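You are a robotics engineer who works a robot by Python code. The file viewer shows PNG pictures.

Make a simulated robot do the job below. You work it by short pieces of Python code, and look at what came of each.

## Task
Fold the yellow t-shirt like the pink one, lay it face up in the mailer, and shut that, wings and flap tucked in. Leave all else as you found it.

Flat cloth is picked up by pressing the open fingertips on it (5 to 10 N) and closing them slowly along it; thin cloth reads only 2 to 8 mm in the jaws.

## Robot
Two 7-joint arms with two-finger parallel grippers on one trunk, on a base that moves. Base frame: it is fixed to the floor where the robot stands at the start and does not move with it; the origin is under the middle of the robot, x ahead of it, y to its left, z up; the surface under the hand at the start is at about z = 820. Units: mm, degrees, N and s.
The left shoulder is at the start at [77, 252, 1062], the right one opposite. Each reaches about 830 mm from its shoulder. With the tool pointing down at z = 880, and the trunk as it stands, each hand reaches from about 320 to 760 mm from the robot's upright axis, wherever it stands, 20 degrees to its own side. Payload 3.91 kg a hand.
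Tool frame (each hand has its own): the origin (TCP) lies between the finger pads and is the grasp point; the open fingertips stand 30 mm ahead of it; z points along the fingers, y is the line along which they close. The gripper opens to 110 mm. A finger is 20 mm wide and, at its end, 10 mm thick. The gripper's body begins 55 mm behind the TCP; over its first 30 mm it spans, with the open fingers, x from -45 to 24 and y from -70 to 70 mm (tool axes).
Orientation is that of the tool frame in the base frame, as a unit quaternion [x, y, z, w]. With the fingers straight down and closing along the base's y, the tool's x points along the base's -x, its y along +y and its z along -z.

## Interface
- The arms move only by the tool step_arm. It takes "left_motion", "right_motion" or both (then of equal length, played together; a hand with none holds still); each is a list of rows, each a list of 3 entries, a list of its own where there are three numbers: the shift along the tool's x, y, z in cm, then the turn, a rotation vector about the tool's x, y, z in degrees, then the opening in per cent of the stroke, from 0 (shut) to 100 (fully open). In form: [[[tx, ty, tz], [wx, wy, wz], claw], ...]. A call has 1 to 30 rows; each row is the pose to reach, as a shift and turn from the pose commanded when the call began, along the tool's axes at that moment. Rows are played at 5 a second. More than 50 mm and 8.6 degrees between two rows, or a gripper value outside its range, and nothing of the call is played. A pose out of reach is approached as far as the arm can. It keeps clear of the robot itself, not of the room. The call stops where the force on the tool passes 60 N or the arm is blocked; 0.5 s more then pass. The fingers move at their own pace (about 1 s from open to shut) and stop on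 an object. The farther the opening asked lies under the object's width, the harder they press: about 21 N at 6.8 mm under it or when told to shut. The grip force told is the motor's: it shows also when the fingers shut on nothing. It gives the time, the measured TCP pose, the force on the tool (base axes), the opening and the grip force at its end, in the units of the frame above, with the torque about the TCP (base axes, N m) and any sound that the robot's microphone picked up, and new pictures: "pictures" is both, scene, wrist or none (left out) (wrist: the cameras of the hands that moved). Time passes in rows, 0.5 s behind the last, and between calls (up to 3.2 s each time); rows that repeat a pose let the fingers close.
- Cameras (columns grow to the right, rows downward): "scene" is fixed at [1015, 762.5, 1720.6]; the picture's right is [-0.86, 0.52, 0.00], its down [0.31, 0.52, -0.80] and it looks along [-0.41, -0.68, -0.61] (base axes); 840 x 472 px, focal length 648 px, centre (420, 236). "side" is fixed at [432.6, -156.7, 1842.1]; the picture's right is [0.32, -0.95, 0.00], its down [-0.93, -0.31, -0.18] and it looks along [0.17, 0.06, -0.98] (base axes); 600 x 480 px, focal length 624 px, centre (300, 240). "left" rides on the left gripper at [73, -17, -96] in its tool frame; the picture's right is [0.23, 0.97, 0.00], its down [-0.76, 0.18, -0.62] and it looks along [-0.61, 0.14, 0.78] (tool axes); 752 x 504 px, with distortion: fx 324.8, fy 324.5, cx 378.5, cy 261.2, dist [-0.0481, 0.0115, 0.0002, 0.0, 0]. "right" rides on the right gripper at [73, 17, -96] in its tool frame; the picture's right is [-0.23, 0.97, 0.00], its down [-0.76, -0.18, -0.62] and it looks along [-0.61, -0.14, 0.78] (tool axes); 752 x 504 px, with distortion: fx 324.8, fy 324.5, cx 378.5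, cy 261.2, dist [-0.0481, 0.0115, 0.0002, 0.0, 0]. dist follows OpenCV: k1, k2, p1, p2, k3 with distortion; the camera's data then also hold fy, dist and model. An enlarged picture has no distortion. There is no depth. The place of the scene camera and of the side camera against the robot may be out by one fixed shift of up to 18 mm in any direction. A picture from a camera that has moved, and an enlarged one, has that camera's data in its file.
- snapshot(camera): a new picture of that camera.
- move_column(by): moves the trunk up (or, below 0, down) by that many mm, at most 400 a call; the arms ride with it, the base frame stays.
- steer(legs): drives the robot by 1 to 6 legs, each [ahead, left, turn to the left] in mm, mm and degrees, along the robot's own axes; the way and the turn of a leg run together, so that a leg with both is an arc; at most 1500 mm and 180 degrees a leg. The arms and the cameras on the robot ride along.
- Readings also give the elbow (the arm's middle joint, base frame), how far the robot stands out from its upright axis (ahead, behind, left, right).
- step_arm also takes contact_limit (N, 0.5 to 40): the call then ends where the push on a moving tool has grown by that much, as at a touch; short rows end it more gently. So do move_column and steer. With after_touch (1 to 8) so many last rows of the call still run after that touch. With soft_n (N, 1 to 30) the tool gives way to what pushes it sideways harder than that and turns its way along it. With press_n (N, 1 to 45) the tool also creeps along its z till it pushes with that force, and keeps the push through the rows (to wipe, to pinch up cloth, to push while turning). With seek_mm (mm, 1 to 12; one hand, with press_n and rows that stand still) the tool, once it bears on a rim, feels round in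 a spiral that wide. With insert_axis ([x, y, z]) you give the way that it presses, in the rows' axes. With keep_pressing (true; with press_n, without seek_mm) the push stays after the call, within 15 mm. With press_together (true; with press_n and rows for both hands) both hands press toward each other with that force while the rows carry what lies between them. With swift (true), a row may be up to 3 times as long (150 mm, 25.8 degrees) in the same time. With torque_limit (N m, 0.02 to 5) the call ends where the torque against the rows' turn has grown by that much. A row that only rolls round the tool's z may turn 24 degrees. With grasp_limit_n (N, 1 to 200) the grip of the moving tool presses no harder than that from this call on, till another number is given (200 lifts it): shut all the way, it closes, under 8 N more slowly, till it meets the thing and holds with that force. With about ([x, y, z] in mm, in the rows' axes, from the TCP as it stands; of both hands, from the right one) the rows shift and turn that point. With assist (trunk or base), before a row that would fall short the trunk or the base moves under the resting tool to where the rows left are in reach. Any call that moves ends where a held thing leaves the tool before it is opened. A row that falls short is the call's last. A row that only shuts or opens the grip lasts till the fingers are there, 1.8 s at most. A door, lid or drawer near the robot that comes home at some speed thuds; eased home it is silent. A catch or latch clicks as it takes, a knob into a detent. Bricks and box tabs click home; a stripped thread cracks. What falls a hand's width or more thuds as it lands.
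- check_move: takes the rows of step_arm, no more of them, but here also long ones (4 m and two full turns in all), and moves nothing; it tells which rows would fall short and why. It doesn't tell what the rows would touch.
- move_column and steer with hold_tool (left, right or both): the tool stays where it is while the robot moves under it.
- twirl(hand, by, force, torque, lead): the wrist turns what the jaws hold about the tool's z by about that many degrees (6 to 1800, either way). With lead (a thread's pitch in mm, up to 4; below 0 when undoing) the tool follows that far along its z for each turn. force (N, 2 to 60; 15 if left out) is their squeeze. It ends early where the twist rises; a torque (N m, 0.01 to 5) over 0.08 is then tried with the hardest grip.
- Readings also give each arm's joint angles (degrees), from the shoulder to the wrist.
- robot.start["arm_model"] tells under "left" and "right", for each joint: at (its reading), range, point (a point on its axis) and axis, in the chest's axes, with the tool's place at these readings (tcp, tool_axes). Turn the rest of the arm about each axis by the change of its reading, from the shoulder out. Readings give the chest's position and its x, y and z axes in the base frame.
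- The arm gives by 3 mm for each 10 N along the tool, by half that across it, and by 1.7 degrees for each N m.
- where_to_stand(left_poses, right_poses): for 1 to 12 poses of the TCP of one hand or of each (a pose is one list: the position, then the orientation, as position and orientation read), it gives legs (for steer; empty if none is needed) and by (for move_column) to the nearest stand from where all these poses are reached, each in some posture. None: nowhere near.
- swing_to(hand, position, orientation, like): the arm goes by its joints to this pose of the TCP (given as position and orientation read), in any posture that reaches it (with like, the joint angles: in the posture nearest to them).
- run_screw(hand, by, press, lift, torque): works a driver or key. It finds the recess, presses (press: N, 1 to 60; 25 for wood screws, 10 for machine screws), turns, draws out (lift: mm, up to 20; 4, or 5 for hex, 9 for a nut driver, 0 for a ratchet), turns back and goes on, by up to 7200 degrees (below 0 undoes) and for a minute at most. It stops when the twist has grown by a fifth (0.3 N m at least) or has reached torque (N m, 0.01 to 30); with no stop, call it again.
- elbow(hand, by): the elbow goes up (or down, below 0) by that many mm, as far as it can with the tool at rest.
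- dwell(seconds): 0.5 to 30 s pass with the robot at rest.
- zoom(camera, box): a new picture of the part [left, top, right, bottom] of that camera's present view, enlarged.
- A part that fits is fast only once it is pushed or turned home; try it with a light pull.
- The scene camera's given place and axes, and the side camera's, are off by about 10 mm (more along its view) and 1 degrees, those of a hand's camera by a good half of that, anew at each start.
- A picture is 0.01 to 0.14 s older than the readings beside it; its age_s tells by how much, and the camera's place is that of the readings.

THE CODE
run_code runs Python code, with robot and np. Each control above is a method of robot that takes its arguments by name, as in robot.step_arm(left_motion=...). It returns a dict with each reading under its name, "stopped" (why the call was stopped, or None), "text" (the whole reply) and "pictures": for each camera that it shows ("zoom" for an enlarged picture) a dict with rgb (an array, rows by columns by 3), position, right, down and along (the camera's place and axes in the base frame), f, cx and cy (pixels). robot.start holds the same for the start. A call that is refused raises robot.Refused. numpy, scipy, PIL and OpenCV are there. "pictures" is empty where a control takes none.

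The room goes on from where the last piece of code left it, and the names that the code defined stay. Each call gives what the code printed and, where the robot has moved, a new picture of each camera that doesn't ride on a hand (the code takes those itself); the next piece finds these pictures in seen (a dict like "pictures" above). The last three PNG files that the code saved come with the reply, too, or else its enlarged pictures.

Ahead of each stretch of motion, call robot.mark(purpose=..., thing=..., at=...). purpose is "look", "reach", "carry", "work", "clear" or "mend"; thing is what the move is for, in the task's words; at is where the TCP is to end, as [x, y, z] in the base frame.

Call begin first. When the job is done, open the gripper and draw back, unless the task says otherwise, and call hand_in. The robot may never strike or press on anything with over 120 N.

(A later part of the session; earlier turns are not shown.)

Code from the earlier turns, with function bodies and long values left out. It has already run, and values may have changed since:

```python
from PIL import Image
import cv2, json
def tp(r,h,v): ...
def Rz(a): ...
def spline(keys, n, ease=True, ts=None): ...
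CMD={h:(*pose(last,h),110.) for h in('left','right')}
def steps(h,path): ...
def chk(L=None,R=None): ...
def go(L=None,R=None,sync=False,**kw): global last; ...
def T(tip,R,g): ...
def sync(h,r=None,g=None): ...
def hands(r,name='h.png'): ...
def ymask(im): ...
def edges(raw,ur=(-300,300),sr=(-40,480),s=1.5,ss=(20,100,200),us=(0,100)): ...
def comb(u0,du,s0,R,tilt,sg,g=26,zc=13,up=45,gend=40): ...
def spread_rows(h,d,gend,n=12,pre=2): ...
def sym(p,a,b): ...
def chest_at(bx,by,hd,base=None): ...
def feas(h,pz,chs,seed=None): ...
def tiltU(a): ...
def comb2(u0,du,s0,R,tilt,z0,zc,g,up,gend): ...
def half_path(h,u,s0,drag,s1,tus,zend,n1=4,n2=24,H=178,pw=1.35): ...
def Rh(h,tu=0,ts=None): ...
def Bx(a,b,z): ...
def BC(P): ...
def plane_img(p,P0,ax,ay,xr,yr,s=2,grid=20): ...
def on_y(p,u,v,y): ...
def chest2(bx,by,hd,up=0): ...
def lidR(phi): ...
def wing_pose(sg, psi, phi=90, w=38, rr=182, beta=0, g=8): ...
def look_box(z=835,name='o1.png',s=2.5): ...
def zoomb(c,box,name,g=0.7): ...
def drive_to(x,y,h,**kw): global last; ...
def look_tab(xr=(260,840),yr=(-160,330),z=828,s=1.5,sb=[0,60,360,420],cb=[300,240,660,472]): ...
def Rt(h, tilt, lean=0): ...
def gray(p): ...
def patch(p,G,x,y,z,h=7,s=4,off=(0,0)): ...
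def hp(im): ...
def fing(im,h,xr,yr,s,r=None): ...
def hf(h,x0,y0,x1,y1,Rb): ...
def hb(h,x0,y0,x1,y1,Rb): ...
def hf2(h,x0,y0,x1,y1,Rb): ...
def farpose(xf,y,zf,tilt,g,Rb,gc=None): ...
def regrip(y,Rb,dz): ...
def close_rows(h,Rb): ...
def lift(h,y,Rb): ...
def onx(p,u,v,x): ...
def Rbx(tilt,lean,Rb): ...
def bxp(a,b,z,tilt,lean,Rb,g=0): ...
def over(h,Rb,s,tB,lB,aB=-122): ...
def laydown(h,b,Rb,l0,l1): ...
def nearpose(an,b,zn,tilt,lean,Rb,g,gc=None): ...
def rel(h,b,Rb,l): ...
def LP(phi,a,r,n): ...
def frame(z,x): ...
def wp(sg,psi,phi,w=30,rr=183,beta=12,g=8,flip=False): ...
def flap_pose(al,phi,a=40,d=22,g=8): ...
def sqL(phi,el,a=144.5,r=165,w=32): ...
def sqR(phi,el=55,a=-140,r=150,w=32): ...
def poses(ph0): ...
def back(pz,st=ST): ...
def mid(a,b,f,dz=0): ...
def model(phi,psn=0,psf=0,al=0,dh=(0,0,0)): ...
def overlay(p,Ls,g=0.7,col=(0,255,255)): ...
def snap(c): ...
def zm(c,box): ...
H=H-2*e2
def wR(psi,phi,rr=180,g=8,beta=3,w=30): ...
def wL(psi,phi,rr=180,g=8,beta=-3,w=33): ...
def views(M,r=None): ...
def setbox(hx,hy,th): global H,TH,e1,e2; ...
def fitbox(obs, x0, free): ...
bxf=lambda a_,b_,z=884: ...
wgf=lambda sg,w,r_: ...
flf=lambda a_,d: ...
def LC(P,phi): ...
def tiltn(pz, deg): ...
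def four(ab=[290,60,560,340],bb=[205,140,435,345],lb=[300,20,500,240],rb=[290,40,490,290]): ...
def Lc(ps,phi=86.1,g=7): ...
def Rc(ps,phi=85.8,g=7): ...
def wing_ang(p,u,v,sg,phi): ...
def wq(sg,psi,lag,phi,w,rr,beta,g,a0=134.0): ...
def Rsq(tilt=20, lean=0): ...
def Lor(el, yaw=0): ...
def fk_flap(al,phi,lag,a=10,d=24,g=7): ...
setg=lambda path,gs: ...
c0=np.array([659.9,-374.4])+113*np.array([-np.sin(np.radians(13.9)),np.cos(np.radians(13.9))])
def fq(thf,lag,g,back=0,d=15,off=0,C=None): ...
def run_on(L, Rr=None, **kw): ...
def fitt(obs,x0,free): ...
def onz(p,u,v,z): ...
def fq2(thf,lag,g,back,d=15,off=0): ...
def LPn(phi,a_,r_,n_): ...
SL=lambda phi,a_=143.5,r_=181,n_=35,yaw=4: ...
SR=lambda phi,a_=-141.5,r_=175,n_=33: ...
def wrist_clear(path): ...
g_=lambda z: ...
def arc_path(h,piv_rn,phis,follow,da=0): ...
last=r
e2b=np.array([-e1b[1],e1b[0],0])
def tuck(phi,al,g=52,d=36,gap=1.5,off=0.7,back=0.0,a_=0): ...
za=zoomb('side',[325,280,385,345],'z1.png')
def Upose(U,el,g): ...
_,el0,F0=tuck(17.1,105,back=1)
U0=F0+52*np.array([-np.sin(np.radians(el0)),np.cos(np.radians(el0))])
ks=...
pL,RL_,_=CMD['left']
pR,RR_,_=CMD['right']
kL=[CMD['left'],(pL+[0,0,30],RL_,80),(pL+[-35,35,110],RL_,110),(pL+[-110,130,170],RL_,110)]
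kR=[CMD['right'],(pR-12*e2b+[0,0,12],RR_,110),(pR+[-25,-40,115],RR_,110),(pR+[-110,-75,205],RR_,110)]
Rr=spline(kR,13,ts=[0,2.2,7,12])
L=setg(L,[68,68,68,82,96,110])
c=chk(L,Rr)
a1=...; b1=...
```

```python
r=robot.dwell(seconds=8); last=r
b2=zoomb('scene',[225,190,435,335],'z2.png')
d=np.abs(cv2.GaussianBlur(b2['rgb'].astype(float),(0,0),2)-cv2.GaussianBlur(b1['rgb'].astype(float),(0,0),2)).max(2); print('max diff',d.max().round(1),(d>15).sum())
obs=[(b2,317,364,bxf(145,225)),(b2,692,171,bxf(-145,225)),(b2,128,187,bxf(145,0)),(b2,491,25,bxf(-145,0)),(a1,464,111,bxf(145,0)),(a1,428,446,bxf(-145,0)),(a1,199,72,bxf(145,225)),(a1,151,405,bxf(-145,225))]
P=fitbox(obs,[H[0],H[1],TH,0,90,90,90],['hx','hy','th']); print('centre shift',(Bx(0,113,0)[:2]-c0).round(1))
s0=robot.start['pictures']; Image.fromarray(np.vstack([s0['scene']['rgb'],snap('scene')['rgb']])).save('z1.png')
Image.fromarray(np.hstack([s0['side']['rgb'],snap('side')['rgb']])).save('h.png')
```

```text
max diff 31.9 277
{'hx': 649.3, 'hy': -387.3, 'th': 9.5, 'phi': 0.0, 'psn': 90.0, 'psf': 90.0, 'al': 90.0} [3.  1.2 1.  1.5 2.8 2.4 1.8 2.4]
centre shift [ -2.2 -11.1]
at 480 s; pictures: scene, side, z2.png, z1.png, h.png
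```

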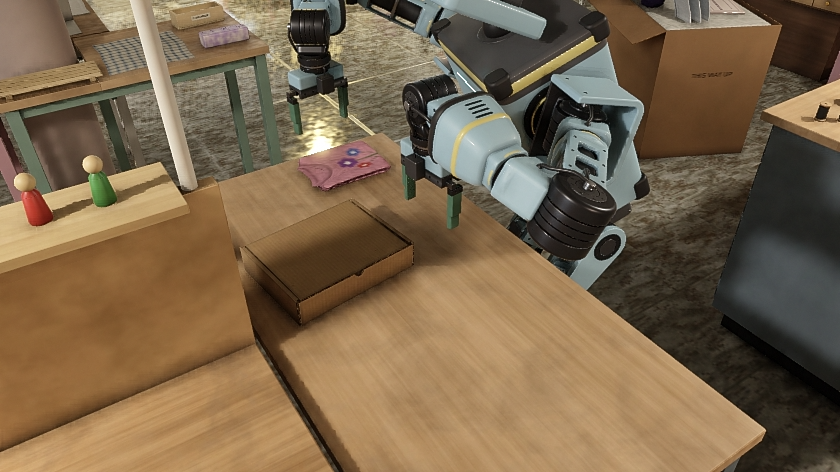

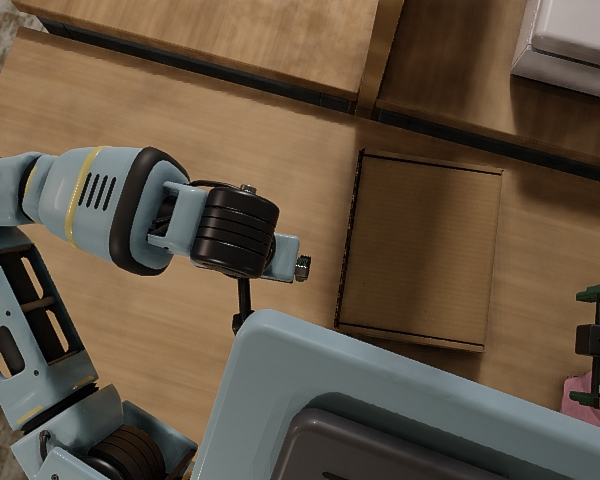

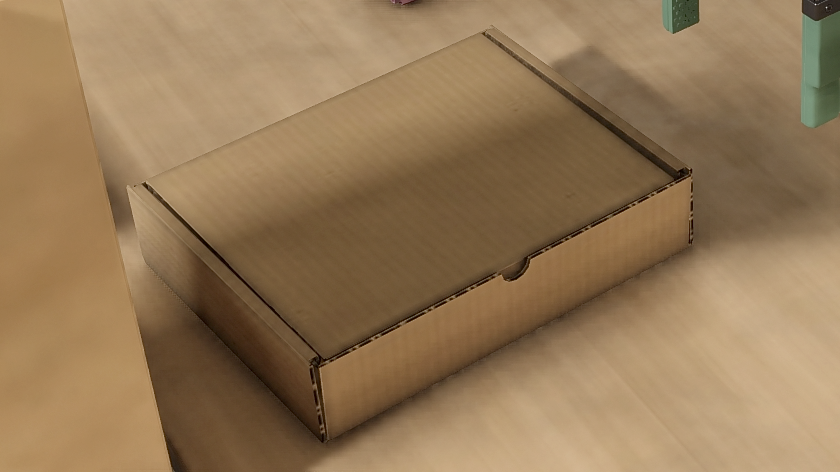

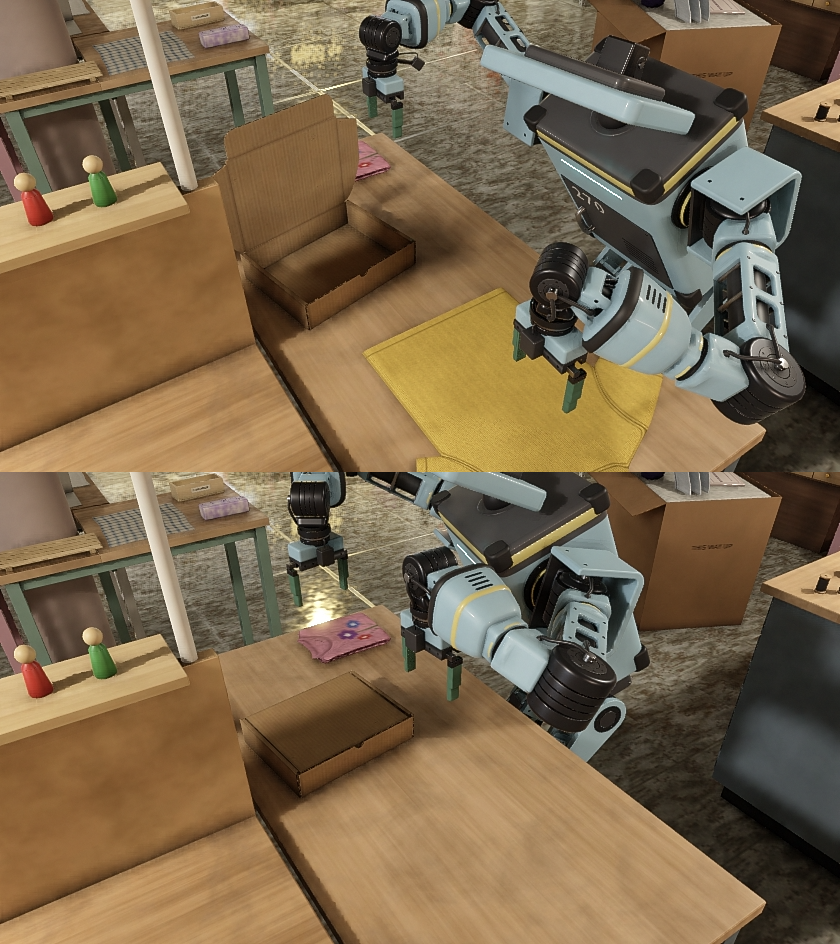

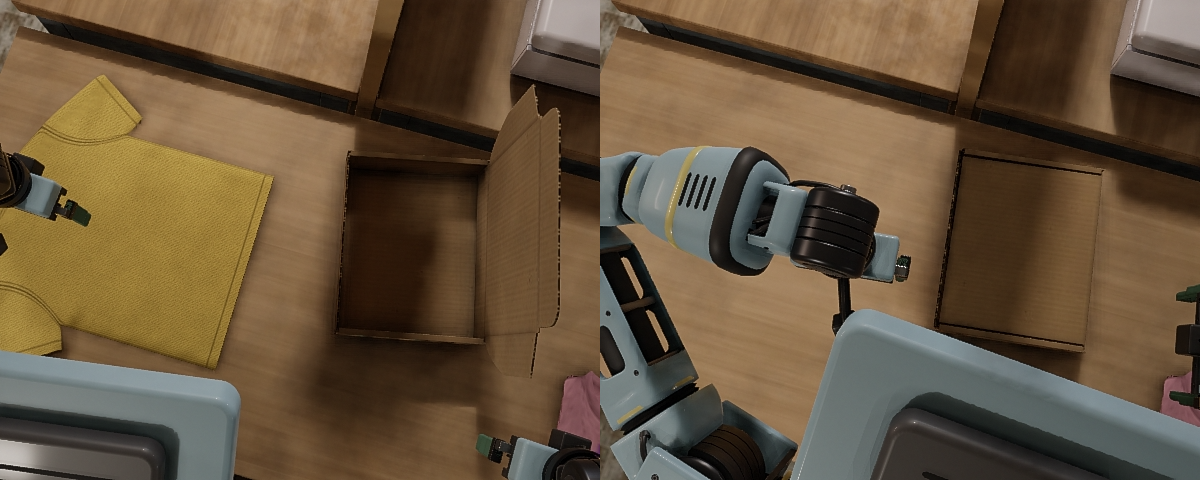

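Request:
hand_in()

```text
Handed in.
```

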